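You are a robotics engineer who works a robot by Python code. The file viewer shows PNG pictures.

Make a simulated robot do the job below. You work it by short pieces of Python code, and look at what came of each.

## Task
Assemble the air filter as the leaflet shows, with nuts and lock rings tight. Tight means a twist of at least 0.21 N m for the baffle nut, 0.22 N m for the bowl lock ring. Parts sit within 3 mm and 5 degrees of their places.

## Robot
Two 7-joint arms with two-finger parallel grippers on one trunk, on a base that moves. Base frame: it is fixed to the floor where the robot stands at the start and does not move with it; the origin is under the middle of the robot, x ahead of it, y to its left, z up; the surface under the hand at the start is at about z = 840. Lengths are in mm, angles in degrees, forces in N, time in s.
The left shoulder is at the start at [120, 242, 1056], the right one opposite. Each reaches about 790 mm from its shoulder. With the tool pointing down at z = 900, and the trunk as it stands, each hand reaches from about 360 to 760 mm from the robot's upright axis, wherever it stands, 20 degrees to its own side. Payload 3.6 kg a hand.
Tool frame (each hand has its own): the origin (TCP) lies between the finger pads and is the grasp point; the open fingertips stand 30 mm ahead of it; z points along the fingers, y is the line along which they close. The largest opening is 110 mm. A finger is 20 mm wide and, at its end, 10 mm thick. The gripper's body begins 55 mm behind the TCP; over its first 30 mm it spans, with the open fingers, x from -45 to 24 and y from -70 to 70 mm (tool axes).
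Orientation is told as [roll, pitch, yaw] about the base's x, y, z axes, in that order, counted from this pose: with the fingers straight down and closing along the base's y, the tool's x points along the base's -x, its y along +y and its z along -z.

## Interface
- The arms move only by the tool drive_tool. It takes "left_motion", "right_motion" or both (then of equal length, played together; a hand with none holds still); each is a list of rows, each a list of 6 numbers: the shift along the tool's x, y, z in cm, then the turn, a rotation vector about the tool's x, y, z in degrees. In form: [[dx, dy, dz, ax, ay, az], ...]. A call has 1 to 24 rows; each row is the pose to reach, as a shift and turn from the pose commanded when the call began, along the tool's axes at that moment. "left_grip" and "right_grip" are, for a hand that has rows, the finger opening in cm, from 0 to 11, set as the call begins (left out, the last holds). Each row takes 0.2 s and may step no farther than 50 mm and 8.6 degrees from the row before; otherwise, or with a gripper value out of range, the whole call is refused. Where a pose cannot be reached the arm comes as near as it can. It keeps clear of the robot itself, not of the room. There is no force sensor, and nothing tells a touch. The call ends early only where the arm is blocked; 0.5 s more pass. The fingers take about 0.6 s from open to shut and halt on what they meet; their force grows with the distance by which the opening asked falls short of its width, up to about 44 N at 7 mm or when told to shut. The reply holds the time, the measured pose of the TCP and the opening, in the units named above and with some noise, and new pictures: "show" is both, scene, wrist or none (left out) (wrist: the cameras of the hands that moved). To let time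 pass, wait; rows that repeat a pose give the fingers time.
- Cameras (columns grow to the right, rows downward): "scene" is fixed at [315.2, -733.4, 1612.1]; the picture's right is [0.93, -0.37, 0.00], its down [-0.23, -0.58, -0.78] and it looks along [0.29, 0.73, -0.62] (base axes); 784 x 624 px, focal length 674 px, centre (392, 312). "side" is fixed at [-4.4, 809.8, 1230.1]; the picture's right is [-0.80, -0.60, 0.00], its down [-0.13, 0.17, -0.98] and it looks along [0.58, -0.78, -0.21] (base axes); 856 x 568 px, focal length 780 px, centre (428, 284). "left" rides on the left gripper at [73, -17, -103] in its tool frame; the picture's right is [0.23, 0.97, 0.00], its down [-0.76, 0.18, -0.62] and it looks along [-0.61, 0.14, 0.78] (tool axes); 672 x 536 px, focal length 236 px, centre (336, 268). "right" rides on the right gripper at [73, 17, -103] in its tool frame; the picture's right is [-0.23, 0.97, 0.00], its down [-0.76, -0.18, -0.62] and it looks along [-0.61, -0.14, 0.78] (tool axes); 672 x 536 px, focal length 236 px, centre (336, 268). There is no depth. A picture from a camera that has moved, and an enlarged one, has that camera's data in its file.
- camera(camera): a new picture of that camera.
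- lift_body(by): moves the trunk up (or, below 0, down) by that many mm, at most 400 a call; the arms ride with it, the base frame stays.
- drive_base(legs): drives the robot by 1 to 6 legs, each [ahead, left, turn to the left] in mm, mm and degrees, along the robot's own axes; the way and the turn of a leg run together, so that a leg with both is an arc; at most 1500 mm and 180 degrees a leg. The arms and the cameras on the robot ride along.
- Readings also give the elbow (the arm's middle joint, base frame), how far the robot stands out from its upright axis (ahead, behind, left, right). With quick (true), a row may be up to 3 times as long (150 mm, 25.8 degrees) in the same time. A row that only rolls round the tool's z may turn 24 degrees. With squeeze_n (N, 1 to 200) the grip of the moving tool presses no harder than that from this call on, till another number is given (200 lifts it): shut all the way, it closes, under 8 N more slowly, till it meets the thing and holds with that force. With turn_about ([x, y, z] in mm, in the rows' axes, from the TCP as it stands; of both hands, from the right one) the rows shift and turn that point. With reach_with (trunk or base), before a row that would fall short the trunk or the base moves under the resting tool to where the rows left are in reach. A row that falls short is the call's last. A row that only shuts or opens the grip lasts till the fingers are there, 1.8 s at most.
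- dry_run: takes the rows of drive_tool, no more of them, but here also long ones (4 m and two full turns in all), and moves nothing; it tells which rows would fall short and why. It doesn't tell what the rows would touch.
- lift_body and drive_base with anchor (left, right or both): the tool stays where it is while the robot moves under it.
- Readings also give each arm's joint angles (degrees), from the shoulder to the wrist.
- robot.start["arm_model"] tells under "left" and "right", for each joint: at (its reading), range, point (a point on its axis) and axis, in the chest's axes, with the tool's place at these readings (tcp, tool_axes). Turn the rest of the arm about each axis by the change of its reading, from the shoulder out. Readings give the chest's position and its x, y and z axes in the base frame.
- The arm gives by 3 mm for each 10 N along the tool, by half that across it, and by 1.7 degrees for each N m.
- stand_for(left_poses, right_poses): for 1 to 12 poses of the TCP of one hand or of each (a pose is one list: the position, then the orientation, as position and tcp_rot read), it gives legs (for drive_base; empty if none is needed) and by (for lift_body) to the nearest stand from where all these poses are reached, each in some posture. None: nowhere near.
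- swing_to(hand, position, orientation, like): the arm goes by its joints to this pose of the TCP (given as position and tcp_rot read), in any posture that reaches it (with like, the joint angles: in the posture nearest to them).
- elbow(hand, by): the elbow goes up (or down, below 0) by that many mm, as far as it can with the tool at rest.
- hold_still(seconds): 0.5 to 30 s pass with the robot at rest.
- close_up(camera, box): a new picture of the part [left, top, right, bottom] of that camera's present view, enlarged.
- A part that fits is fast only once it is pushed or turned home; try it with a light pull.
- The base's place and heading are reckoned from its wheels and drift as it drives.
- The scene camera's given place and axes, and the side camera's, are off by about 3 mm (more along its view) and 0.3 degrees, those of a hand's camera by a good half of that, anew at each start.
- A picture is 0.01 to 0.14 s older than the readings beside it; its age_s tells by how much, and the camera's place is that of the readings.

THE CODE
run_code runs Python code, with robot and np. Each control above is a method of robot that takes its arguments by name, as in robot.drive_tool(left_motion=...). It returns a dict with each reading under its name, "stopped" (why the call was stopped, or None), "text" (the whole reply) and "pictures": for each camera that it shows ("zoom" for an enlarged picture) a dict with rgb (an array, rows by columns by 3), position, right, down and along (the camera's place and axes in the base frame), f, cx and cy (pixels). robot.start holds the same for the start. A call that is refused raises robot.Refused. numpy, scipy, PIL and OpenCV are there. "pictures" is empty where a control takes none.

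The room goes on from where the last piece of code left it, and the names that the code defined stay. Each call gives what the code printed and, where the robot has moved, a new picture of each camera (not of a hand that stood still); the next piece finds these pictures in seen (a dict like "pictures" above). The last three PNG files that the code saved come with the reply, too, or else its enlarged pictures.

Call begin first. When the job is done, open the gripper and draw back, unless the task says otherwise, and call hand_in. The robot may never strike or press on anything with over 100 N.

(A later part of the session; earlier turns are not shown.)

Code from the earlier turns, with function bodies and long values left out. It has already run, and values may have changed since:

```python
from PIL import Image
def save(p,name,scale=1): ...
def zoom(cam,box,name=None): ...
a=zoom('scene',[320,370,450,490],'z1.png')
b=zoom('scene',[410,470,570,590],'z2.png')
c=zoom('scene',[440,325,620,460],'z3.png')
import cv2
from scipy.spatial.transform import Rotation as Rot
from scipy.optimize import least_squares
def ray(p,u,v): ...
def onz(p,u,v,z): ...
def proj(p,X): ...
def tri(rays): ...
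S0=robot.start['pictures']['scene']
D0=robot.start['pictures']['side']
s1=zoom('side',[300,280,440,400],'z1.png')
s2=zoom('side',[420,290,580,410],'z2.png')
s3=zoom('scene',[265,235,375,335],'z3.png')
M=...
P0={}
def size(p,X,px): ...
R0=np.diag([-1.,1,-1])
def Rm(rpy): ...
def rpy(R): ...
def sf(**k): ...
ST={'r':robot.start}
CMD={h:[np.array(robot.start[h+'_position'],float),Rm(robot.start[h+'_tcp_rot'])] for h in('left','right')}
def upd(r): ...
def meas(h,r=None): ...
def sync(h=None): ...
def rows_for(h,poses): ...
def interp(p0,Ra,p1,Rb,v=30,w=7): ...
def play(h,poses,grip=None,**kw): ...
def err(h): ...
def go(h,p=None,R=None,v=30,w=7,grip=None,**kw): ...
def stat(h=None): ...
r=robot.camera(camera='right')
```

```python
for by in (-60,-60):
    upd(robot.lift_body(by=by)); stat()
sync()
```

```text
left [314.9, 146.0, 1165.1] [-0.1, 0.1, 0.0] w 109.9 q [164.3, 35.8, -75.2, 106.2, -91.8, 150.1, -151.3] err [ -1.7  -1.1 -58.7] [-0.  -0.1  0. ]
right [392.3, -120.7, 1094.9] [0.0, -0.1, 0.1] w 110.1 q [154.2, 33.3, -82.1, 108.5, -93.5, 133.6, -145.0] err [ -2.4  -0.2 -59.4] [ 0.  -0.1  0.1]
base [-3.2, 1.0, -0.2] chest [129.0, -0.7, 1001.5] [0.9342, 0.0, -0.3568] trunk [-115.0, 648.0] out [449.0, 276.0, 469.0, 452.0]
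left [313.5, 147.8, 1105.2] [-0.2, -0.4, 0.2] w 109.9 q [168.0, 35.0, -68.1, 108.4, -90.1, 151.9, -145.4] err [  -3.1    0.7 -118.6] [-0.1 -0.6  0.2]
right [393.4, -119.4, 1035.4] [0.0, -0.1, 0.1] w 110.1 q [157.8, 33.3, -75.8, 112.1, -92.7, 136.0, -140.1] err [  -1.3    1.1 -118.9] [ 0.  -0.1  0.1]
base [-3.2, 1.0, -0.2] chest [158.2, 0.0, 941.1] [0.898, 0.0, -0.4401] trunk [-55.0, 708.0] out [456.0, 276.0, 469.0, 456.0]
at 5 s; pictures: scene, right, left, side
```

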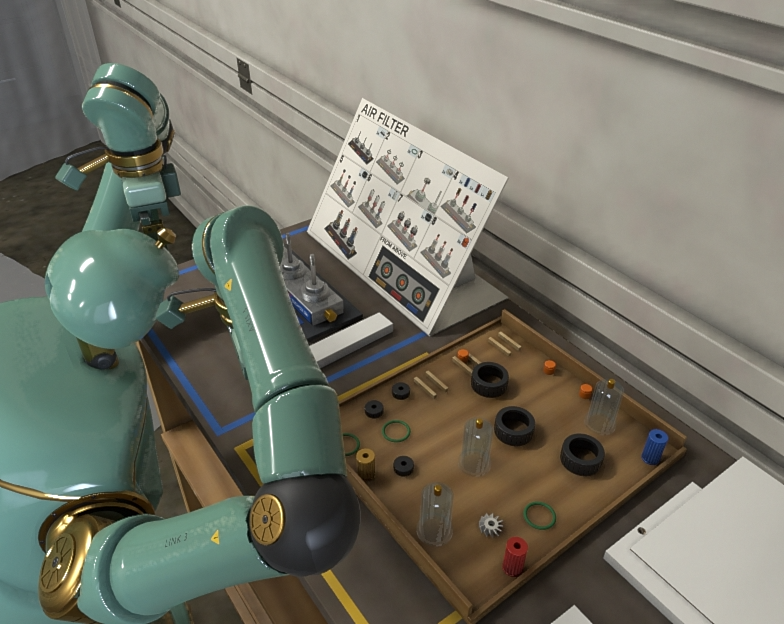

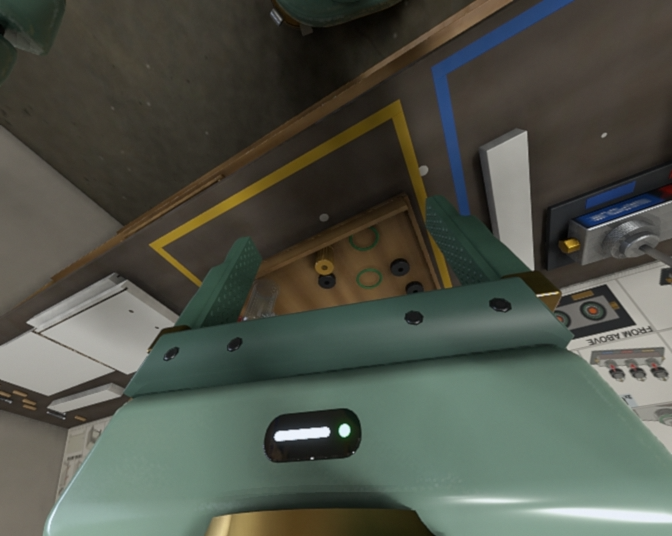

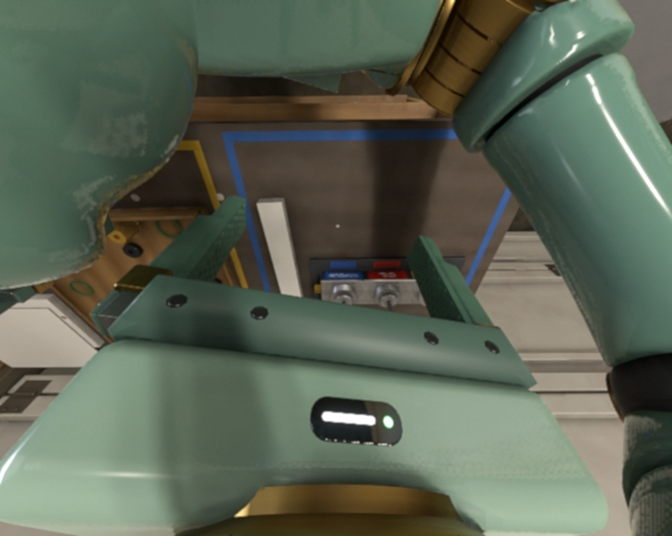

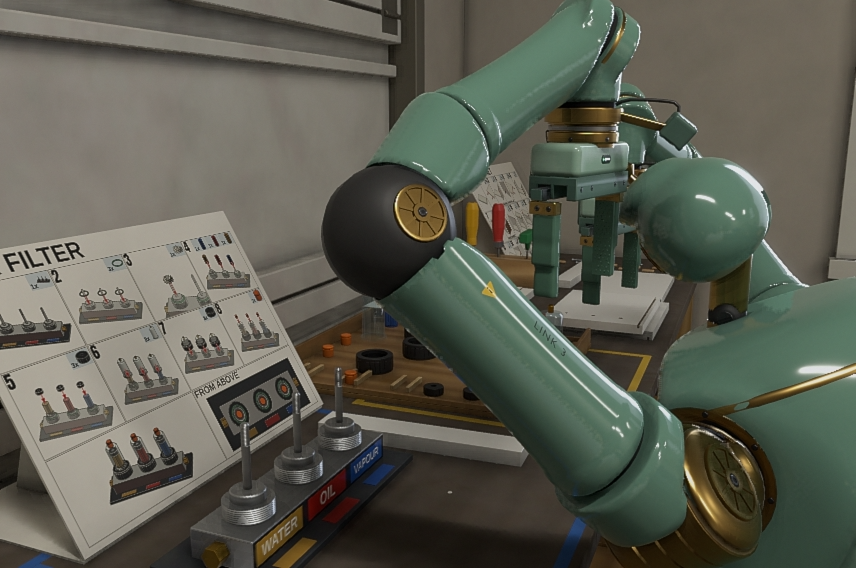

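```python
upd(robot.lift_body(by=120)); sync(); stat()
AM=robot.start['arm_model']
def fk_chest(h,q,pts=False):
    m=AM[h];R=np.eye(3);t=np.zeros(3);P=[]
    for i in range(7):
        ax=np.array(m['axis'][i]);ax=ax/np.linalg.norm(ax);pt=np.array(m['point'][i])
        P.append(R@pt+t)
        Ri=Rot.from_rotvec(ax*np.radians(q[i]-m['at'][i])).as_matrix()
        t=R@(pt-Ri@pt)+t;R=R@Ri
    out=(R@np.array(m['tcp'])+t,R@np.array(m['tool_axes']).T)
    return out+(P,) if pts else out
def chest(r=None):
    r=r or ST['r'];return np.array(r['chest position']),np.array(r['chest axes']).T
def fk(h,q,ch=None):
    c,C=ch or chest();p,R,P=fk_chest(h,q,True);return c+C@p,C@R,[c+C@x for x in P]
for h in('left','right'):
    p,R,P=fk(h,ST['r'][h+'_joint angles']);print(p,rpy(R),P[1],P[3],P[5])
def ik(h,p,R,q0,ch=None,wq=0.02):
    rg=np.array(AM[h]['range'])
    def f(q):
        pp,RR,_=fk(h,q,ch);return np.r_[pp-p,3*Rot.from_matrix(RR@R.T).as_rotvec(degrees=True),wq*(q-q0)]
    s=least_squares(f,np.clip(q0,rg[:,0]+3,rg[:,1]-3),bounds=(rg[:,0]+2,rg[:,1]-2))
    return s.x,np.linalg.norm(s.fun[:6])
TH=13.5
U=np.array([np.cos(np.radians(TH)),np.sin(np.radians(TH)),0]);V=np.array([-U[1],U[0],0]);Z=np.array([0,0,1.])
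def uv(X): return np.array([X@U,X@V,X[2]])
def xy(u,v,z): return u*U+v*V+z*Z
def chest_at(x,y,hd,lift=0):
    tilt=16.4-lift*0.081; Rz=Rot.from_euler('z',hd,degrees=True).as_matrix()
    return np.array([x,y,0])+Rz@np.array([104-lift*0.48,0,1062+lift]),Rz@Rot.from_euler('y',tilt,degrees=True).as_matrix()
P0['studO']=np.array([534,303,963.]);P0['studW']=np.array([516,382,963.])
q0=np.array(ST['r']['right_joint angles'])
for (bu,bv,hd) in [(0,-100,60),(0,-150,70),(20,-200,75),(0,-50,45)]:
    bb=xy(bu,bv,0);ch=chest_at(bb[0],bb[1],hd)
    sh=fk('right',q0,ch)[2][1]
    print((bu,bv,hd),'shoulder',uv(sh),{k:int(np.linalg.norm((X-sh)[:2])) for k,X in P0.items()})
```

```text
left [318.2, 147.5, 1224.4] [0.0, 0.3, 0.1] w 109.9 q [160.9, 35.6, -81.0, 103.1, -93.7, 149.0, -156.7] err [0. 0. 0.] [0. 0. 0.]
right [394.8, -120.5, 1153.7] [0.0, 0.3, 0.0] w 110.1 q [149.6, 32.3, -85.8, 104.0, -95.7, 133.5, -150.1] err [0. 0. 0.] [0. 0. 0.]
base [-3.0, 1.0, -0.2] chest [104.4, 0.6, 1060.1] [0.9587, 0.0, -0.2843] trunk [-175.0, 588.0] out [453.0, 276.0, 466.0, 445.0]
[ 317.87  148.01 1223.32] [-0.13  0.27  0.09] [ 122.93  242.3  1054.71] [ 276.6   400.51 1277.35] [ 318.72  148.52 1413.37]
[ 396.   -119.54 1152.86] [0.02 0.3  0.11] [ 122.93 -241.1  1054.71] [ 325.36 -383.29 1247.13] [ 396.94 -119.6  1342.84]
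(0, -100, 60) shoulder [ 259.68 -177.49 1056.65] {'nut1': 327, 'nut2': 271, 'nut3': 273, 'yel': 219, 'red': 418, 'vane': 386, 'o1': 281, 'o2': 204, 'o3': 450, 'bowlA': 314, 'bowlB': 374, 'bowlC': 582, 'cap1': 458, 'cap2': 565, 'cap3': 589, 'ring1': 459, 'ring2': 448, 'ring3': 526, 'studV': 421, 'blue': 628, 'studO': 479, 'studW': 541}
(0, -150, 70) shoulder [ 269.19 -181.22 1056.65] {'nut1': 318, 'nut2': 261, 'nut3': 263, 'yel': 209, 'red': 409, 'vane': 377, 'o1': 271, 'o2': 194, 'o3': 441, 'bowlA': 305, 'bowlB': 364, 'bowlC': 572, 'cap1': 448, 'cap2': 555, 'cap3': 578, 'ring1': 449, 'ring2': 438, 'ring3': 516, 'studV': 416, 'blue': 618, 'studO': 475, 'studW': 538}
(20, -200, 75) shoulder [ 290.88 -207.64 1056.65] {'nut1': 297, 'nut2': 240, 'nut3': 232, 'yel': 178, 'red': 375, 'vane': 343, 'o1': 246, 'o2': 169, 'o3': 407, 'bowlA': 271, 'bowlB': 333, 'bowlC': 542, 'cap1': 428, 'cap2': 529, 'cap3': 550, 'ring1': 425, 'ring2': 409, 'ring3': 484, 'studV': 418, 'blue': 586, 'studO': 481, 'studW': 548}
(0, -50, 45) shoulder [ 230.77 -192.05 1056.65] {'nut1': 356, 'nut2': 299, 'nut3': 293, 'yel': 240, 'red': 426, 'vane': 398, 'o1': 307, 'o2': 230, 'o3': 464, 'bowlA': 326, 'bowlB': 394, 'bowlC': 603, 'cap1': 487, 'cap2': 591, 'cap3': 612, 'ring1': 486, 'ring2': 471, 'ring3': 545, 'studV': 453, 'blue': 646, 'studO': 509, 'studW': 570}
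at 7 s; pictures: scene, right, left, side
```

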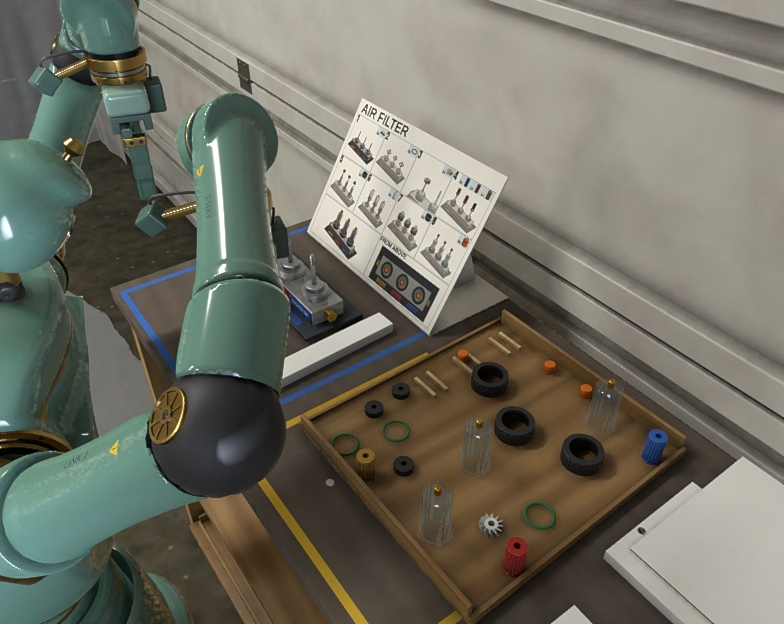

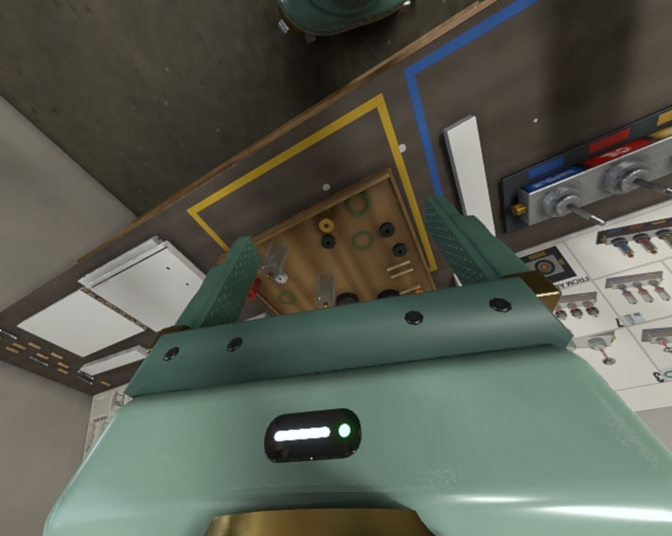

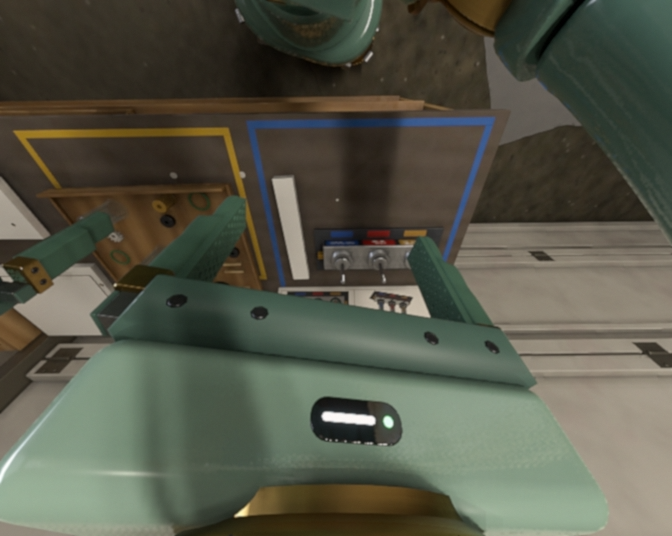

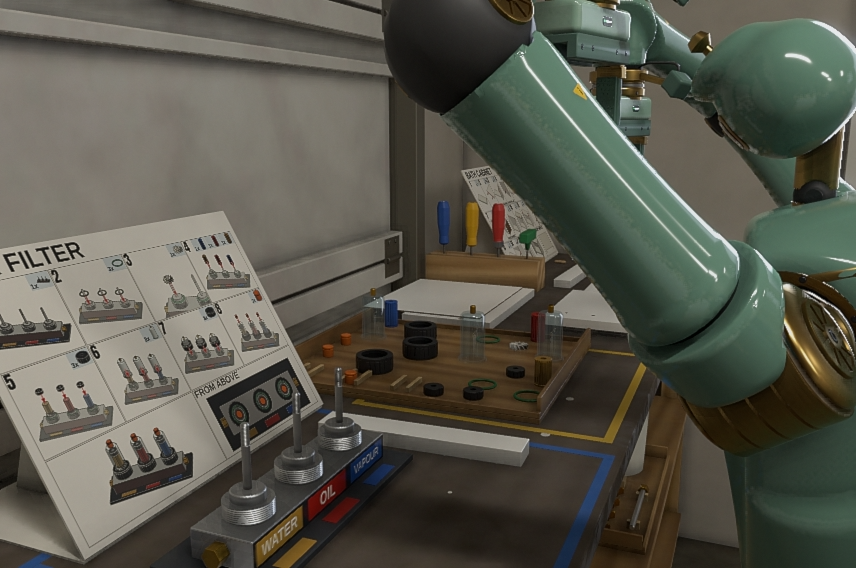

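```python
def camR(p): 
    M=np.array([p['right'],p['down'],p['along']],float).T
    u,s,vt=np.linalg.svd(M);return u@vt
MOUNT={}
for h in('left','right'):
    p=robot.camera(camera=h)['pictures'][h];tp,tR=meas(h)
    MOUNT[h]=(tR.T@(p['position']-tp),tR.T@camR(p));print(h,MOUNT[h])
DEL={k:np.zeros(6) for k in('left','right','scene','side')}   # corrections in the camera frame
def corr(p,d=None):
    d=DEL[p['cam']] if d is None else d
    R=p['R0'];R2=R@Rot.from_rotvec(d[3:],degrees=True).as_matrix()
    q=dict(p);q.update(position=p['p0']+R@d[:3],right=R2[:,0],down=R2[:,1],along=R2[:,2]);return q
def wrap(p,cam):
    q=dict(p);q['cam']=cam;q['p0']=np.array(p['position'],float);q['R0']=camR(p)
    if cam in('left','right'): q['tool']=meas(cam)
    return corr(q)
def pic(cam): return wrap(robot.camera(camera=cam)['pictures'][cam],cam)
def nominal(cam):
    if cam in('left','right'):
        tp,tR=meas(cam);m=MOUNT[cam];R=tR@m[1]
        return corr(dict(cam=cam,p0=tp+tR@m[0],R0=R,f=235.7,cx=336.,cy=268.))
    return wrap(robot.start['pictures'][cam],cam)
def look(cam,X,half=None,mag=6):
    n=nominal(cam);u,v=proj(n,X);W,H=2*n['cx'],2*n['cy']
    if half is not None:
        d=(np.array(X)-n['position'])@n['along'];mag=min(6,max(1,H/2/(half*n['f']/d)))
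    w,hh=W/mag/2,H/mag/2
    u=np.clip(u,w,W-w);v=np.clip(v,hh,H-hh)
    return wrap(robot.close_up(camera=cam,box=[float(u-w),float(v-hh),float(u+w),float(v+hh)])['pictures']['zoom'],cam)
go('right',[520,-70,990],[0,0,0]); stat('right')
upd(robot.hold_still(seconds=0.5)); stat('right')
l1=look('right',P0['nut2'],half=40);save(l1,'z1.png');print(l1['f'],l1['cx'],l1['cy'],proj(l1,P0['nut2']))
l2=look('right',P0['o2']);save(l2,'z2.png');print(l2['f'],proj(l2,P0['o2']))
```

```text
left (array([  73.66,  -16.87, -101.82]), array([[ 0.23, -0.76, -0.61],
       [ 0.97,  0.18,  0.14],
       [ 0.  , -0.62,  0.78]]))
right (array([  71.44,   17.7 , -103.13]), array([[-0.22, -0.76, -0.61],
       [ 0.97, -0.17, -0.14],
       [ 0.  , -0.62,  0.78]]))
right [519.5, -70.8, 992.6] [0.2, -0.2, 0.2] w 110.1 q [127.8, 22.6, -94.9, 94.4, -106.9, 112.0, -145.3] err [-0.5 -0.8  2.6] [ 0.2 -0.2  0.2]
right [519.5, -70.7, 992.5] [0.2, -0.2, 0.2] w 110.1 q [127.8, 22.6, -94.9, 94.4, -106.9, 112.0, -145.3] err [-0.5 -0.7  2.5] [ 0.2 -0.2  0.2]
1413.4 223.9 619.9 [337.69 267.25]
1413.4 [333.47 266.31]
at 10 s; pictures: scene, right, side, z1.png, z2.png
```

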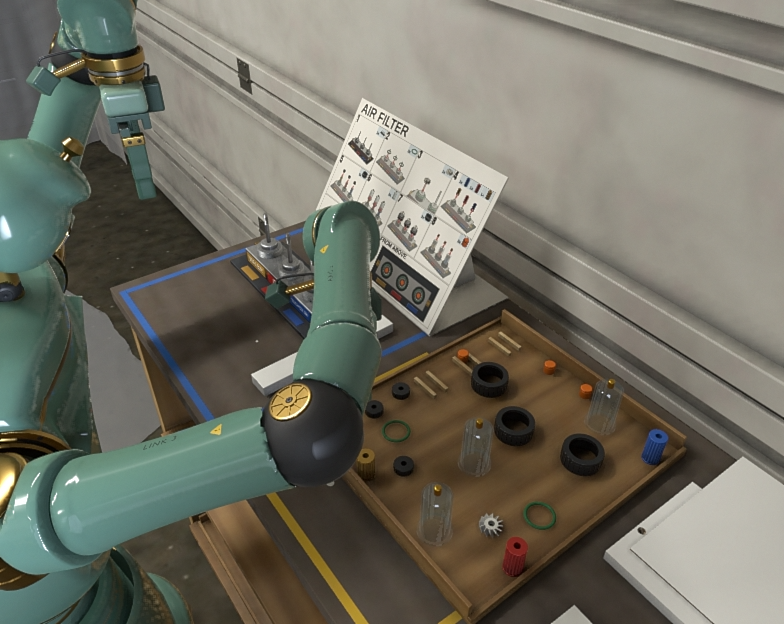

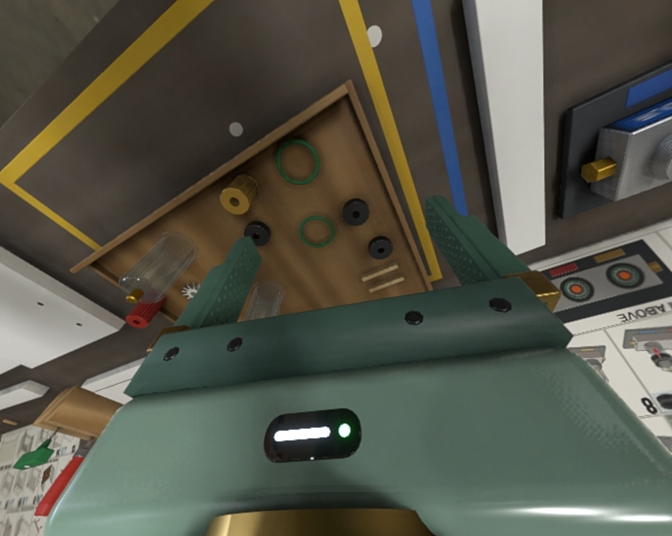

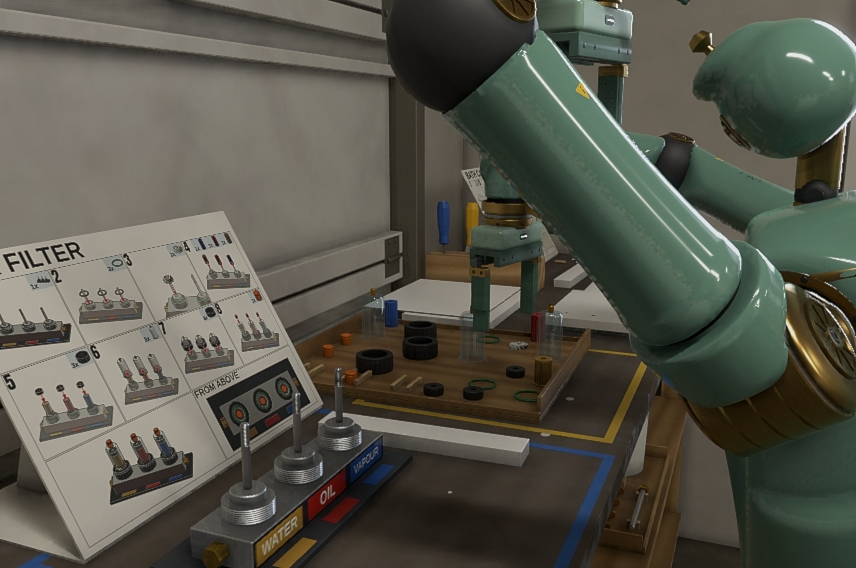

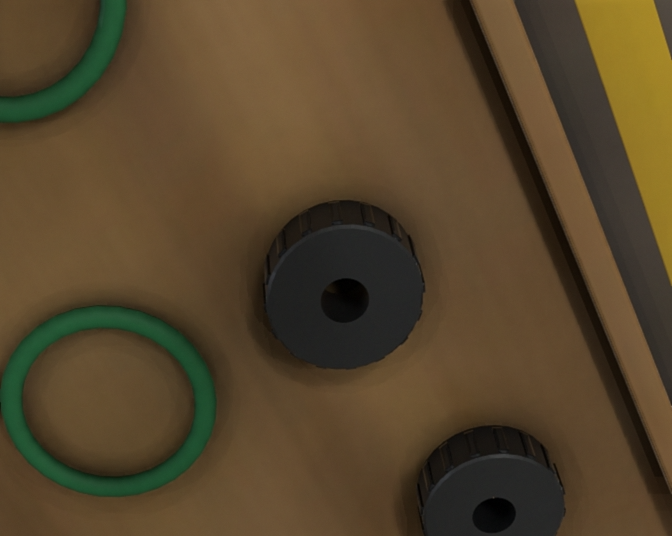

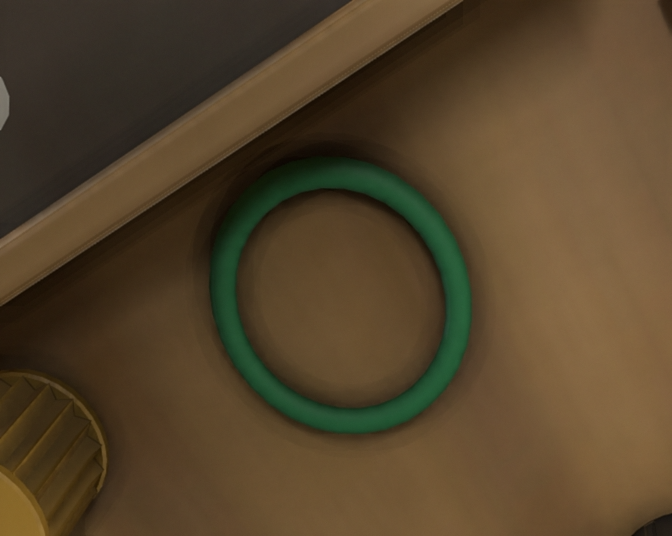

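```python
from scipy import ndimage as ndi
for h in('left','right'):
    upd(robot.hold_still(seconds=0.5));p=robot.camera(camera=h)['pictures'][h];tp,tR=meas(h)
    MOUNT[h]=(tR.T@(p['position']-tp),tR.T@camR(p));print(h,MOUNT[h][0])
def samp(img,uvs):
    m=np.asarray(uvs,np.float32)-0.5   # pixel centres at +0.5
    return cv2.remap(img,m[...,0],m[...,1],cv2.INTER_LINEAR,borderMode=cv2.BORDER_REPLICATE)
def rect(p,C,half,res=0.1,ax=None):
    n=int(2*half/res);g=(np.arange(n)+.5)*res-half
    ex,ey=ax if ax is not None else (np.array([1.,0,0]),np.array([0,1.,0]))
    X=np.array(C)+g[None,:,None]*ex-g[:,None,None]*ey
    return samp(p['rgb'],proj(p,X))
def chan(p,kind):
    im=p['rgb'].astype(np.float32);r,g,b=im[...,0],im[...,1],im[...,2]
    return {'gray':(r+g+b)/3,'green':g-r,'log':40*np.log((r+g+b)/3+8),'red':r-g,'blue':b-r,'warm':r-b,'b':b,'r':r}[kind]
def circ(p,C,r,kind='gray',pol=1,search=3,arc=None,tube=None,free_r=True,win=0.8,ax=None,sig=1.0):
    """fit a circle in the plane through C (horizontal, or spanned by ax). pol=+1: brighter outside"""
    C=np.array(C,float);img=cv2.GaussianBlur(chan(p,kind),(0,0),sig)
    ex,ey=ax if ax is not None else (np.array([1.,0,0]),np.array([0,1.,0]))
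    th=np.radians(np.arange(0,360,4.) if arc is None else np.concatenate([np.arange(s,e,3.) for s,e in arc]))
    D=np.cos(th)[:,None]*ex+np.sin(th)[:,None]*ey
    def val(X): return samp(img,proj(p,X))
    if search>0:
        g=np.arange(-search,search+.01,0.25 if search<=4 else 0.4);O=np.stack(np.meshgrid(g,g),-1).reshape(-1,2);O3=O[:,:1]*ex+O[:,1:]*ey
        B=C+O3[:,None,:]
        if tube: s=np.clip(2*val(B+D*r)-val(B+D*(r+tube*1.3))-val(B+D*(r-tube*1.3)),-60,60)
        else:
            s=val(B+D*(r+.4))-val(B+D*(r-.4));s=np.abs(s) if pol==0 else pol*s;s=np.sign(s)*np.sqrt(np.abs(s))
        C=C+O3[np.argmax(s.mean(1))]
    for it in range(3):
        def edge(r0,pl):
            t=np.arange(-win,win+.001,0.04);pr=val(C+D[:,None,:]*(r0+t)[None,:,None]);gr=ndi.gaussian_filter1d(pr,2,axis=1,order=1,mode='nearest');gr=np.abs(gr) if pl==0 else pl*gr
            k=gr.argmax(1);return r0+t[k],gr.max(1)*((k>0)&(k<len(t)-1))
        if tube:
            e1,w1=edge(r-tube,1);e2,w2=edge(r+tube,-1);e=(e1+e2)/2;w=np.minimum(w1,w2);tw=np.median(e2-e1)
        else: e,w=edge(r,pol);tw=0
        ok=w>max(0.25*np.percentile(w,75),1e-3)
        if ok.sum()<6: return dict(C=C,r=r,rms=9,n=0,px=proj(p,C),tw=0)
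        Q=np.c_[np.cos(th),np.sin(th)][ok]*e[ok,None]
        s=least_squares(lambda x:np.r_[np.linalg.norm(Q-x[:2],axis=1)-(x[2] if free_r else r),0 if free_r else x[2]-r],[0,0,r],loss='cauchy',f_scale=0.08)
        C=C+s.x[0]*ex+s.x[1]*ey;r=s.x[2]
    res=np.abs(s.fun[:-1])
    return dict(C=C,r=r,rms=float(np.median(res)),n=float((res<.2).sum()/len(th)),px=proj(p,C),tw=tw)
def draw(p,circles=(),pts=(),crop=None,out=None,gain=1.0):
    im=np.clip(p['rgb']*gain,0,255).astype(np.uint8).copy();cols=[(255,0,255),(0,255,255),(255,255,0),(0,255,0),(255,80,80)]
    for i,c in enumerate(circles):
        th=np.radians(np.arange(0,360,6));X=np.array(c[0])+c[1]*np.c_[np.cos(th),np.sin(th),0*th]
        for u,v in proj(p,X): cv2.circle(im,(int((u-.5)*16),int((v-.5)*16)),12,cols[i%5],-1,cv2.LINE_AA,4)
    for i,X in enumerate(pts):
        u,v=proj(p,X);cv2.drawMarker(im,(int(u),int(v)),cols[i%5],cv2.MARKER_CROSS,9,1)
    if crop is not None:
        X,hf=crop;u,v=proj(p,X);d=(np.array(X)-p['position'])@p['along'];k=hf*p['f']/d;n=out or 260
        im=cv2.warpAffine(im,np.array([[n/2/k,0,n/2-u*n/2/k],[0,n/2/k,n/2-v*n/2/k]]),(n,n),flags=cv2.INTER_CUBIC)
    return im
def mosaic(ims,cols=4,name='m.png'):
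    H=max(i.shape[0] for i in ims);W=max(i.shape[1] for i in ims);cols=min(cols,len(ims));rows=-(-len(ims)//cols)
    M=np.zeros((rows*H,cols*W,3),np.uint8)
    for k,i in enumerate(ims): M[k//cols*H:k//cols*H+i.shape[0],k%cols*W:k%cols*W+i.shape[1]]=i
    Image.fromarray(M).save(name)
rp=pic('right')
P0['dot1']=onz(rp,236,129,840);P0['dot2']=onz(rp,375,35,840)
FE={'o1':dict(r=19.2,kind='green',tube=2.15),'o2':dict(r=19.2,kind='green',tube=2.15),'nut1':dict(r=4.2,kind='b',pol=1),'nut2':dict(r=4.2,kind='b',pol=1),'nut3':dict(r=4.2,kind='b',pol=1),'yel':dict(r=4.4,kind='r',pol=1),'dot1':dict(r=5.5,pol=-1),'dot2':dict(r=5.5,pol=-1)}
ims=[]
for k,f in FE.items():
    l=look('right',P0[k]);o=circ(l,P0[k],search=9,**f);print(k,o);ims.append(draw(l,[(o['C'],o['r'])],crop=(o['C'],25),out=200))
mosaic(ims)
```

```text
left [  72.29  -16.47 -103.05]
right [  70.49   17.2  -101.59]
o1 {'C': array([ 582.98, -107.37,  846.46]), 'r': np.float64(19.353106440166236), 'rms': 0.02192058267429431, 'n': 1.0, 'px': array([345.05, 299.03]), 'tw': np.float64(4.459999999999997)}
o2 {'C': array([ 503.56, -104.09,  846.5 ]), 'r': np.float64(19.360367997710625), 'rms': 0.022056589297571705, 'n': 1.0, 'px': array([343.9 , 304.77]), 'tw': np.float64(4.339999999999996)}
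nut1 {'C': array([619.96, -35.95, 856.46]), 'r': np.float64(4.351674775484376), 'rms': 0.006556292234814798, 'n': 1.0, 'px': array([340.68, 297.29]), 'tw': 0}
nut2 {'C': array([566.17, -57.32, 856.8 ]), 'r': np.float64(4.362362256261078), 'rms': 0.003574266674400306, 'n': 1.0, 'px': array([343.26, 301.34]), 'tw': 0}
nut3 {'C': array([ 566.95, -175.31,  856.37]), 'r': np.float64(4.372349885714669), 'rms': 0.03471357255928309, 'n': 1.0, 'px': array([347.08, 299.57]), 'tw': 0}
yel {'C': array([ 514.06, -164.51,  884.81]), 'r': np.float64(4.585509079250104), 'rms': 0.0023912687853964165, 'n': 1.0, 'px': array([351.09, 308.19]), 'tw': 0}
dot1 {'C': array([ 463.28, -151.56,  840.  ]), 'r': np.float64(5.461787040016839), 'rms': 0.1264744282975494, 'n': 0.5666666666666667, 'px': array([339.86, 268.52]), 'tw': 0}
dot2 {'C': array([430.06, -18.39, 840.  ]), 'r': np.float64(5.894125083735103), 'rms': 0.06322323946507336, 'n': 0.7333333333333333, 'px': array([329.91, 218.02]), 'tw': 0}
at 11 s; pictures: scene, side, m.png
```

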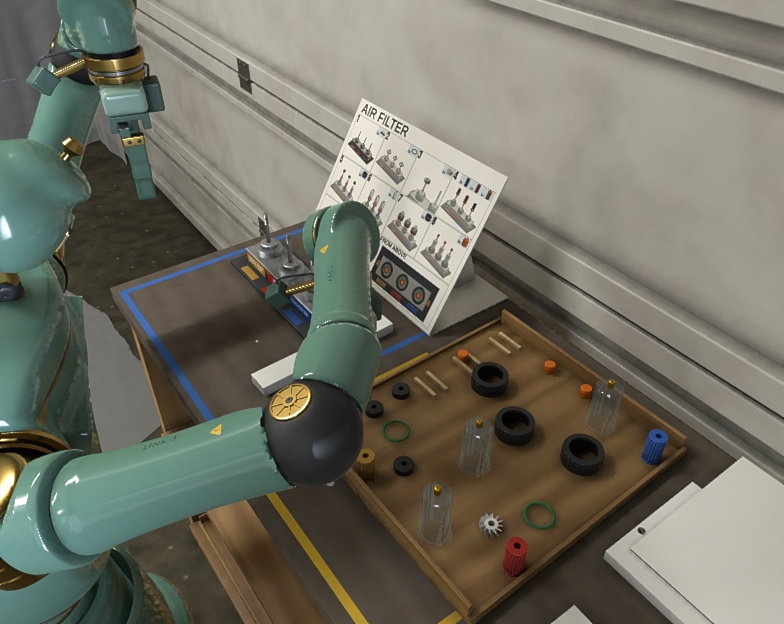

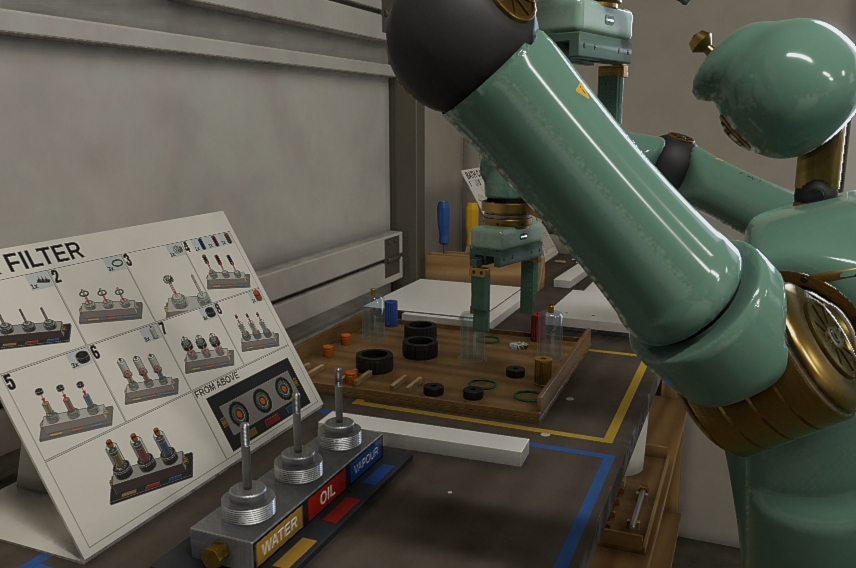

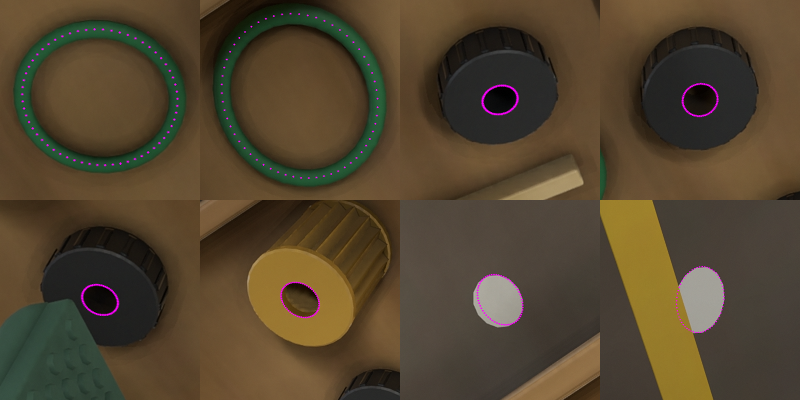

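```python
del FE['dot1'],FE['dot2']
FE['nut1']['r']=FE['nut2']['r']=FE['nut3']['r']=4.36;FE['yel']['r']=4.58;FE['o1']['r']=FE['o2']['r']=19.35
OBS=[]
def collect(h,feats,PP,search=9):
    upd(robot.hold_still(seconds=0.5));r=ST['r']
    full=pic(h);rec=dict(h=h,tool=meas(h),cmd=[x.copy() for x in CMD[h]],fk=fk(h,r[h+'_joint angles'])[:2],p0=full['p0'],R0=full['R0'],t=r['time_s'],q=r[h+'_joint angles'],pts={})
    for k in feats:
        u,v=proj(full,PP[k])
        if not(20<u<650 and 20<v<320): continue
        l=look(h,PP[k]);o=circ(l,PP[k],search=search,**FE[k])
        if o['n']>0.8 and abs(o['r']/FE[k]['r']-1)<.06:
            rec['pts'][k]=dict(n=(o['px']-[l['cx'],l['cy']])/l['f'],p0=l['p0'],R0=l['R0'],C=o['C'],r=o['r'])
    OBS.append(rec)
    tp,tR=rec['tool'];cp,cR=rec['cmd']
    print(rpy(tR),'mount',tR.T@(rec['p0']-tp),'vs cmd',cR.T@(rec['p0']-cp),'vs fk',rec['fk'][1].T@(rec['p0']-rec['fk'][0]),'rot',Rot.from_matrix((tR@MOUNT[h][1]).T@rec['R0']).as_rotvec(degrees=True),list(rec['pts']))
collect('right',FE,P0)
for p,yaw in [([560,-100,990],0),([560,-100,990],-45),([560,-100,990],-90),([560,-100,990],-135),([560,-100,990],-180),([560,-100,990],-225),([560,-100,990],-135),([560,-100,1050],-90),([560,-100,990],0),([540,-70,940],0)]:
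    go('right',p,[0,0,yaw]);collect('right',FE,P0)
stat('right')
mosaic([np.zeros((8,8,3),np.uint8)])
```

```text
[ 0.2 -0.2  0.2] mount [  70.49   17.2  -101.59] vs cmd [  71.4   15.9 -103.9] vs fk [  70.65   16.96 -102.99] rot [ 0. -0.  0.] ['o1', 'o2', 'nut1', 'nut2', 'nut3', 'yel']
[ 0.3 -0.2  0. ] mount [  71.64   16.94 -103.06] vs cmd [  71.9   15.  -104.9] vs fk [  71.23   16.52 -103.03] rot [-0.03 -0.09 -0.24] ['o1', 'o2', 'nut1', 'nut2', 'nut3', 'yel']
[  0.   -0.1 -44.9] mount [  71.92   15.97 -103.63] vs cmd [  72.97   15.84 -105.1 ] vs fk [  72.44   16.52 -103.14] rot [-0.07 -0.05 -0.11] ['o1', 'o2', 'nut1', 'nut2', 'nut3', 'yel']
[  0.1   0.  -90. ] mount [  73.9    17.28 -103.67] vs cmd [  73.5   15.8 -105.5] vs fk [  73.28   18.71 -102.49] rot [-0.11  0.01 -0.06] ['o1', 'o2', 'nut1', 'nut2', 'nut3', 'yel']
[   0.1    0.  -135.2] mount [  73.31   16.05 -103.27] vs cmd [  73.82   15.56 -105.8 ] vs fk [  74.34   17.54 -102.6 ] rot [-0.09  0.22 -0.09] ['o1', 'o2', 'nut1', 'nut2', 'nut3', 'yel']
[ -0.2   0.2 180. ] mount [  71.77   16.03 -104.71] vs cmd [  71.1   16.  -105.9] vs fk [  73.81   14.47 -104.54] rot [0.01 0.04 0.1 ] ['o1', 'o2', 'nut1', 'nut2', 'nut3', 'yel']
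[ -0.1   0.  134.9] mount [  72.65   15.74 -103.83] vs cmd [  72.34   16.05 -105.1 ] vs fk [  73.24   13.57 -103.6 ] rot [-0.13  0.07 -0.14] ['o1', 'o2', 'nut1', 'nut2', 'nut3', 'yel']
[   0.2   -0.1 -134.8] mount [  71.96   14.97 -104.57] vs cmd [  72.69   13.72 -105.7 ] vs fk [  74.46   16.06 -104.43] rot [-0.06 -0.16  0.09] ['o1', 'o2', 'nut1', 'nut2', 'nut3', 'yel']
[  0.   0. -90.] mount [  73.3   17.1 -103.1] vs cmd [  73.4   16.2 -105.7] vs fk [  73.13   17.51 -102.69] rot [ 0.02  0.   -0.08] ['o1', 'o2', 'nut1', 'nut2', 'nut3', 'yel']
[ 0.2 -0.4  0. ] mount [  71.88   16.96 -103.45] vs cmd [  74.2   17.  -105.8] vs fk [  71.39   17.08 -103.3 ] rot [-0.01 -0.15 -0.05] ['o1', 'o2', 'nut1', 'nut2', 'nut3', 'yel']
[ 0.1 -0.4  0.1] mount [  71.85   17.51 -103.57] vs cmd [  73.9   17.7 -105.4] vs fk [  71.25   17.31 -102.85] rot [ 0.11 -0.13  0.04] ['o1', 'o2', 'nut1', 'nut2', 'yel']
right [538.7, -69.5, 942.3] [0.1, -0.4, 0.1] w 110.1 q [122.9, 21.6, -98.1, 92.6, -108.5, 105.8, -143.8] err [-1.3  0.5  2.3] [ 0.1 -0.4  0.1]
at 35 s; pictures: scene, right, side, m.png
```

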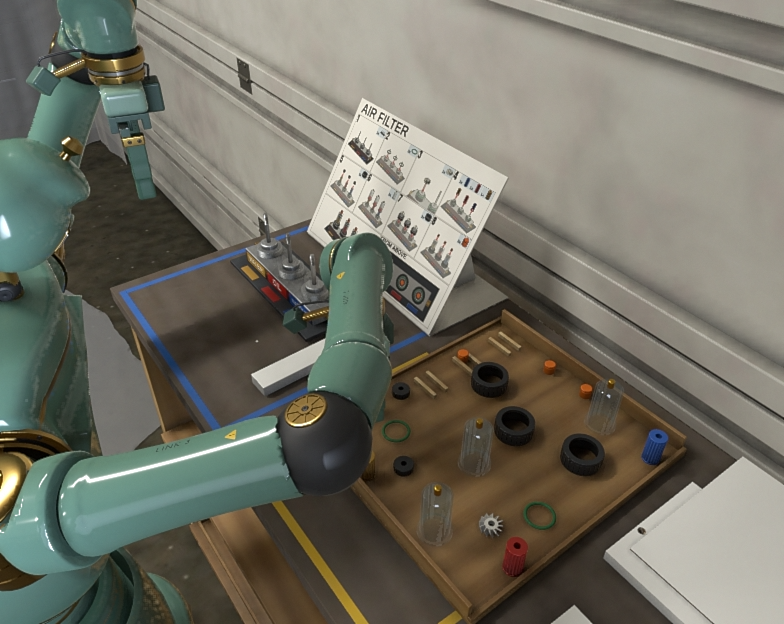

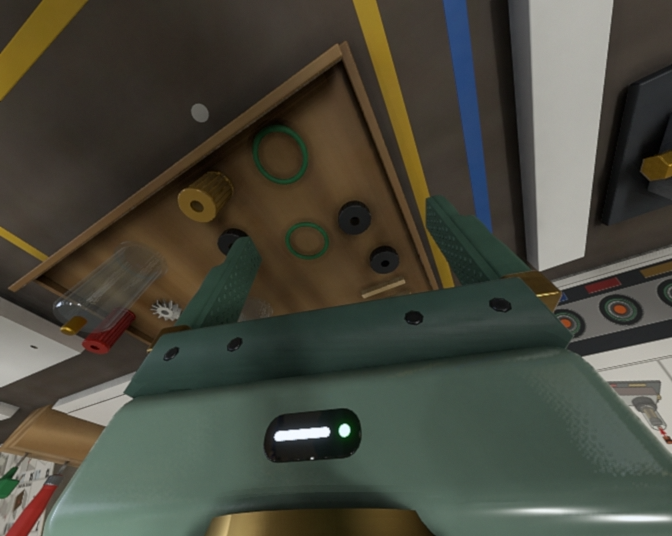

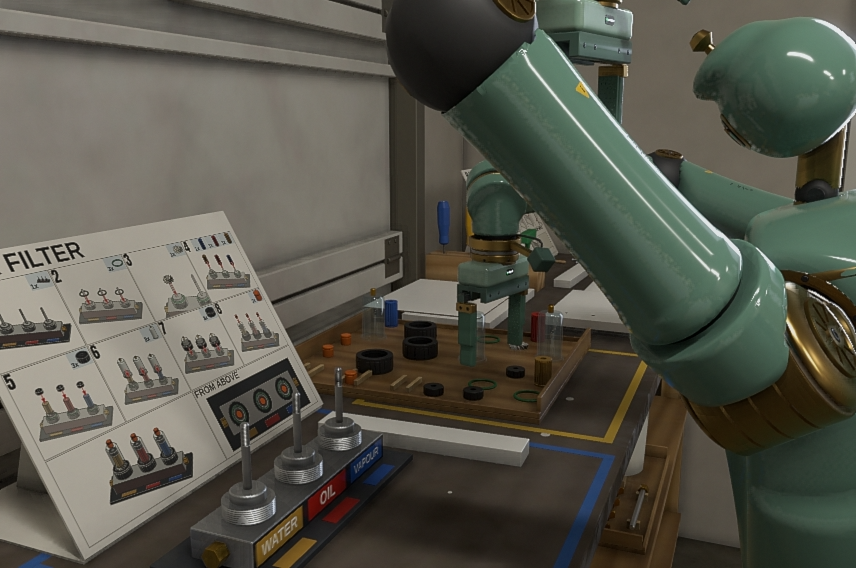

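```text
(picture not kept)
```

```python
keys=list(FE)
NOM={'right':(np.array([73,17,-103.]),MOUNT['right'][1]),'left':(np.array([73,-17,-103.]),MOUNT['left'][1])}
def campose(o,src):
    if src=='cam': return o['p0'],o['R0']
    tp,tR=o[src];m=NOM[o['h']];return tp+tR@m[0],tR@m[1]
def ba(src,obs):
    def f(x,ret=False):
        d=x[:6];X=x[6:].reshape(-1,3);out=[]
        for o in obs:
            p,R=campose(o,src);p=p+R@d[:3];R=R@Rot.from_rotvec(d[3:],degrees=True).as_matrix()
            for k,m in o['pts'].items():
                c=R.T@(X[keys.index(k)]-p);out.append((c[:2]-m['n']*c[2]))
        return np.concatenate(out)
    s=least_squares(f,np.r_[np.zeros(6),np.concatenate([P0[k] for k in keys])])
    print(src,'rms',np.sqrt((s.fun**2).mean()),'d',s.x[:6]);return s
for src in('cam','tool','cmd','fk'):
    s=ba(src,OBS)
    if src=='cam': sc=s;print(s.x[6:].reshape(-1,3));print(s.fun.reshape(-1,2)[::6].T)
```

```text
cam rms 0.4330736469921304 d [ 3.8  -6.36  3.14 -0.1  -1.27  1.41]
[[ 578.54 -107.81  841.37]
 [ 499.48 -101.78  841.64]
 [ 617.95  -37.83  851.15]
 [ 563.64  -57.33  851.36]
 [ 560.16 -174.76  851.73]
 [ 507.86 -162.43  879.73]]
[[-0.22 -0.22  0.44 -0.49 -0.09 -0.65  0.43  0.75  0.17 -0.05  0.19]
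 [-0.13 -0.32 -0.23  0.42  0.52 -0.12  0.39 -1.08  0.35  0.01  0.23]]
tool rms 0.37721273878158657 d [ -0.15  37.15 -44.19   0.56  -0.14   0.58]
cmd rms 0.4499550287890985 d [   -5.63 -4544.96  5715.36     0.03    -0.38     0.38]
fk rms 0.5124159942393653 d [  0.24 -44.57  55.58   0.07  -0.37   0.5 ]
at 35 s; pictures: none, as the robot has not moved
```

```python
s=ba('cam',OBS);X=s.x[6:].reshape(-1,3)
P1=dict(P0)
for k,x in zip(keys,X): P1[k]=x
DEL['right']=s.x[:6].copy()
def RR(yaw,tx=0,ty=0): return Rm([0,0,yaw])@Rot.from_euler('xy',[tx,ty],degrees=True).as_matrix()
for p,R in [([540,-90,1020],RR(0)),([520,-100,1020],RR(0,0,-28)),([600,-100,1020],RR(0,0,25)),([560,-60,1020],RR(-5,25,0)),([560,-130,1020],RR(-5,-25,0)),([560,-100,1020],RR(-90,0,0)),([560,-70,1020],RR(-90,0,-28)),([560,-130,1020],RR(-90,0,25)),([560,-100,1020],RR(-60,22,0)),([560,-100,1000],RR(-20,0,0))]:
    go('right',p,R);collect('right',FE,P1,search=6)
for src in('cam','tool','cmd','fk'):
    s=ba(src,OBS);print(s.x[6:].reshape(-1,3)[[0,3,5]].ravel())
mosaic([np.zeros((8,8,3),np.uint8)])
```

```text
cam rms 0.4330736469921304 d [ 3.8  -6.36  3.14 -0.1  -1.27  1.41]
[ 0.1 -0.4  0.1] mount [  70.84   18.21 -104.77] vs cmd [  71.4   17.8 -107.2] vs fk [  70.     17.91 -103.59] rot [ 0.01 -0.19  0.03] ['o1', 'o2', 'nut1', 'nut2', 'nut3', 'yel']
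[  0.3 -28.3  -0.1] mount [  72.73   18.45 -104.94] vs cmd [  73.49   17.8  -105.67] vs fk [  72.44   18.3  -102.68] rot [-0.22  0.01  0.03] ['o1', 'o2', 'nut1', 'nut2', 'nut3', 'yel']
[ 0.2 10.4 -0.7] mount [  73.39   16.31 -104.01] vs cmd [117.01  15.4  -74.64] vs fk [  71.53   16.35 -102.63] rot [-0.13 -0.14 -0.07] ['o1', 'o2', 'nut1', 'nut2', 'nut3', 'yel']
[-23.  -14.7  -6.1] mount [  72.41   15.85 -105.76] vs cmd [111.55  24.59 -78.33] vs fk [  70.94   16.62 -103.32] rot [-0.08 -0.16 -0.04] ['o1', 'o2', 'nut1', 'nut2', 'nut3', 'yel']
[ 26.5 -14.5  -6.1] mount [  71.86   17.82 -103.75] vs cmd [115.54   1.84 -77.26] vs fk [  70.51   17.58 -102.53] rot [-0.17 -0.21  0.09] ['o1', 'o2', 'nut1', 'nut2', 'nut3', 'yel']
[ 14.9   0.4 -90.6] mount [  72.81   15.84 -103.71] vs cmd [ 71.6 -29.2 -97.4] vs fk [  73.43   18.55 -103.29] rot [-0.26 -0.09  0.09] ['o1', 'o2', 'nut1', 'nut2', 'nut3', 'yel']
[ 16.6 -26.6 -98.8] mount [  72.13   16.65 -103.68] vs cmd [ 74.02 -16.2  -98.93] vs fk [  72.56   17.84 -103.12] rot [-0.07  0.11 -0.09] ['o1', 'o2', 'nut2', 'nut3', 'yel']
[ 16.6  24.1 -84.1] mount [  74.25   16.51 -104.  ] vs cmd [ 69.31 -37.1  -96.11] vs fk [  73.78   18.21 -103.23] rot [-0.03 -0.05 -0.03] ['o1', 'o2', 'nut1', 'nut2', 'nut3', 'yel']
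[ -8.7  -7.1 -61.6] mount [  73.31   17.02 -104.71] vs cmd [ 93.9  -14.29 -83.31] vs fk [  73.18   19.29 -105.26] rot [ 0.07 -0.1  -0.13] ['o1', 'o2', 'nut1', 'nut2', 'nut3', 'yel']
[  5.5 -13.7 -21.5] mount [  72.4    17.03 -103.78] vs cmd [108.24   4.13 -77.1 ] vs fk [  70.61   18.35 -103.99] rot [-0.13  0.   -0.11] ['o1', 'o2', 'nut1', 'nut2', 'nut3', 'yel']
cam rms 0.6756621791741702 d [ 0.94 -0.64 -0.03  0.15 -0.32  0.49]
[ 578.18 -106.93  852.13  562.47  -57.81  862.09  510.12 -162.01  889.75]
tool rms 0.5460204307408577 d [-0.53  0.53  1.33  0.32 -0.03  0.25]
[ 578.22 -107.38  850.51  562.21  -58.4   860.56  510.53 -162.82  888.4 ]
cmd rms 5.6502118027852095 d [-17.64   9.17  39.22   3.56   3.56   4.91]
[ 567.04 -105.85  884.33  556.64  -68.77  893.83  517.42 -147.08  917.31]
fk rms 0.538405824647192 d [ 0.07 -0.5  -0.11  0.03 -0.2   0.29]
[ 577.01 -107.84  850.94  561.06  -58.56  860.89  508.81 -163.39  888.6 ]
at 58 s; pictures: scene, right, side, m.png
```

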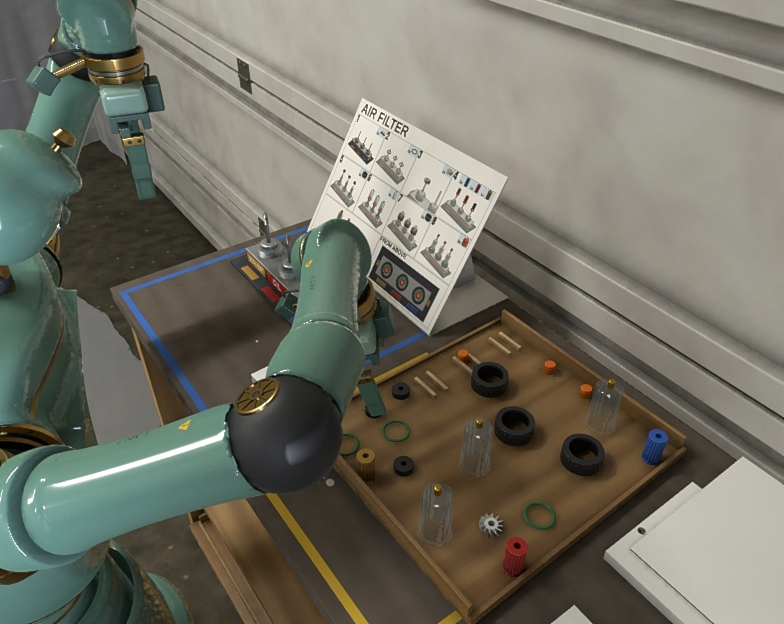

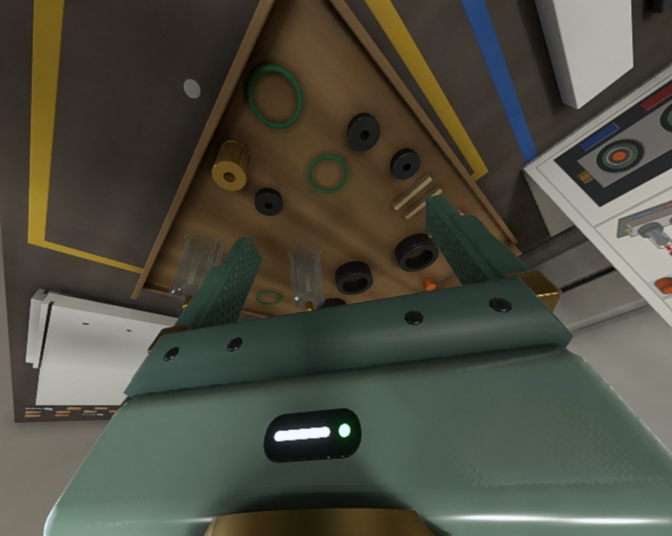

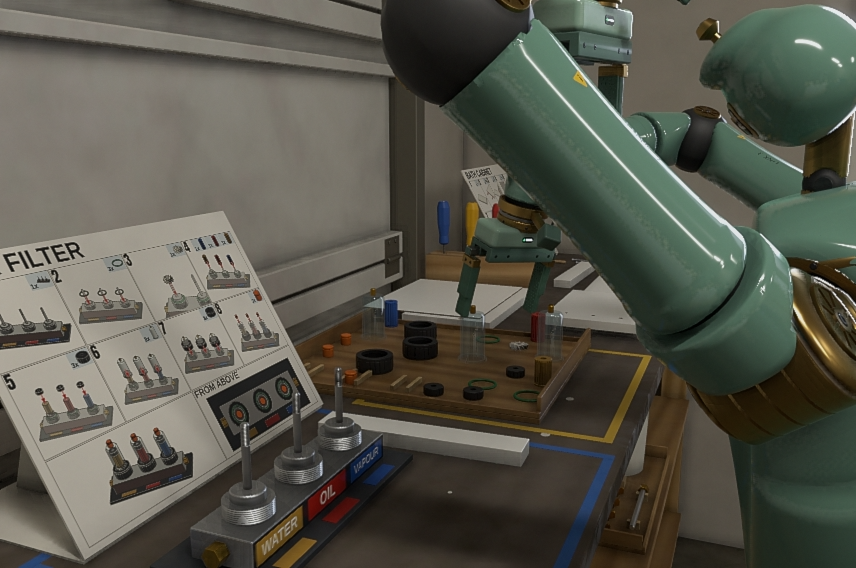

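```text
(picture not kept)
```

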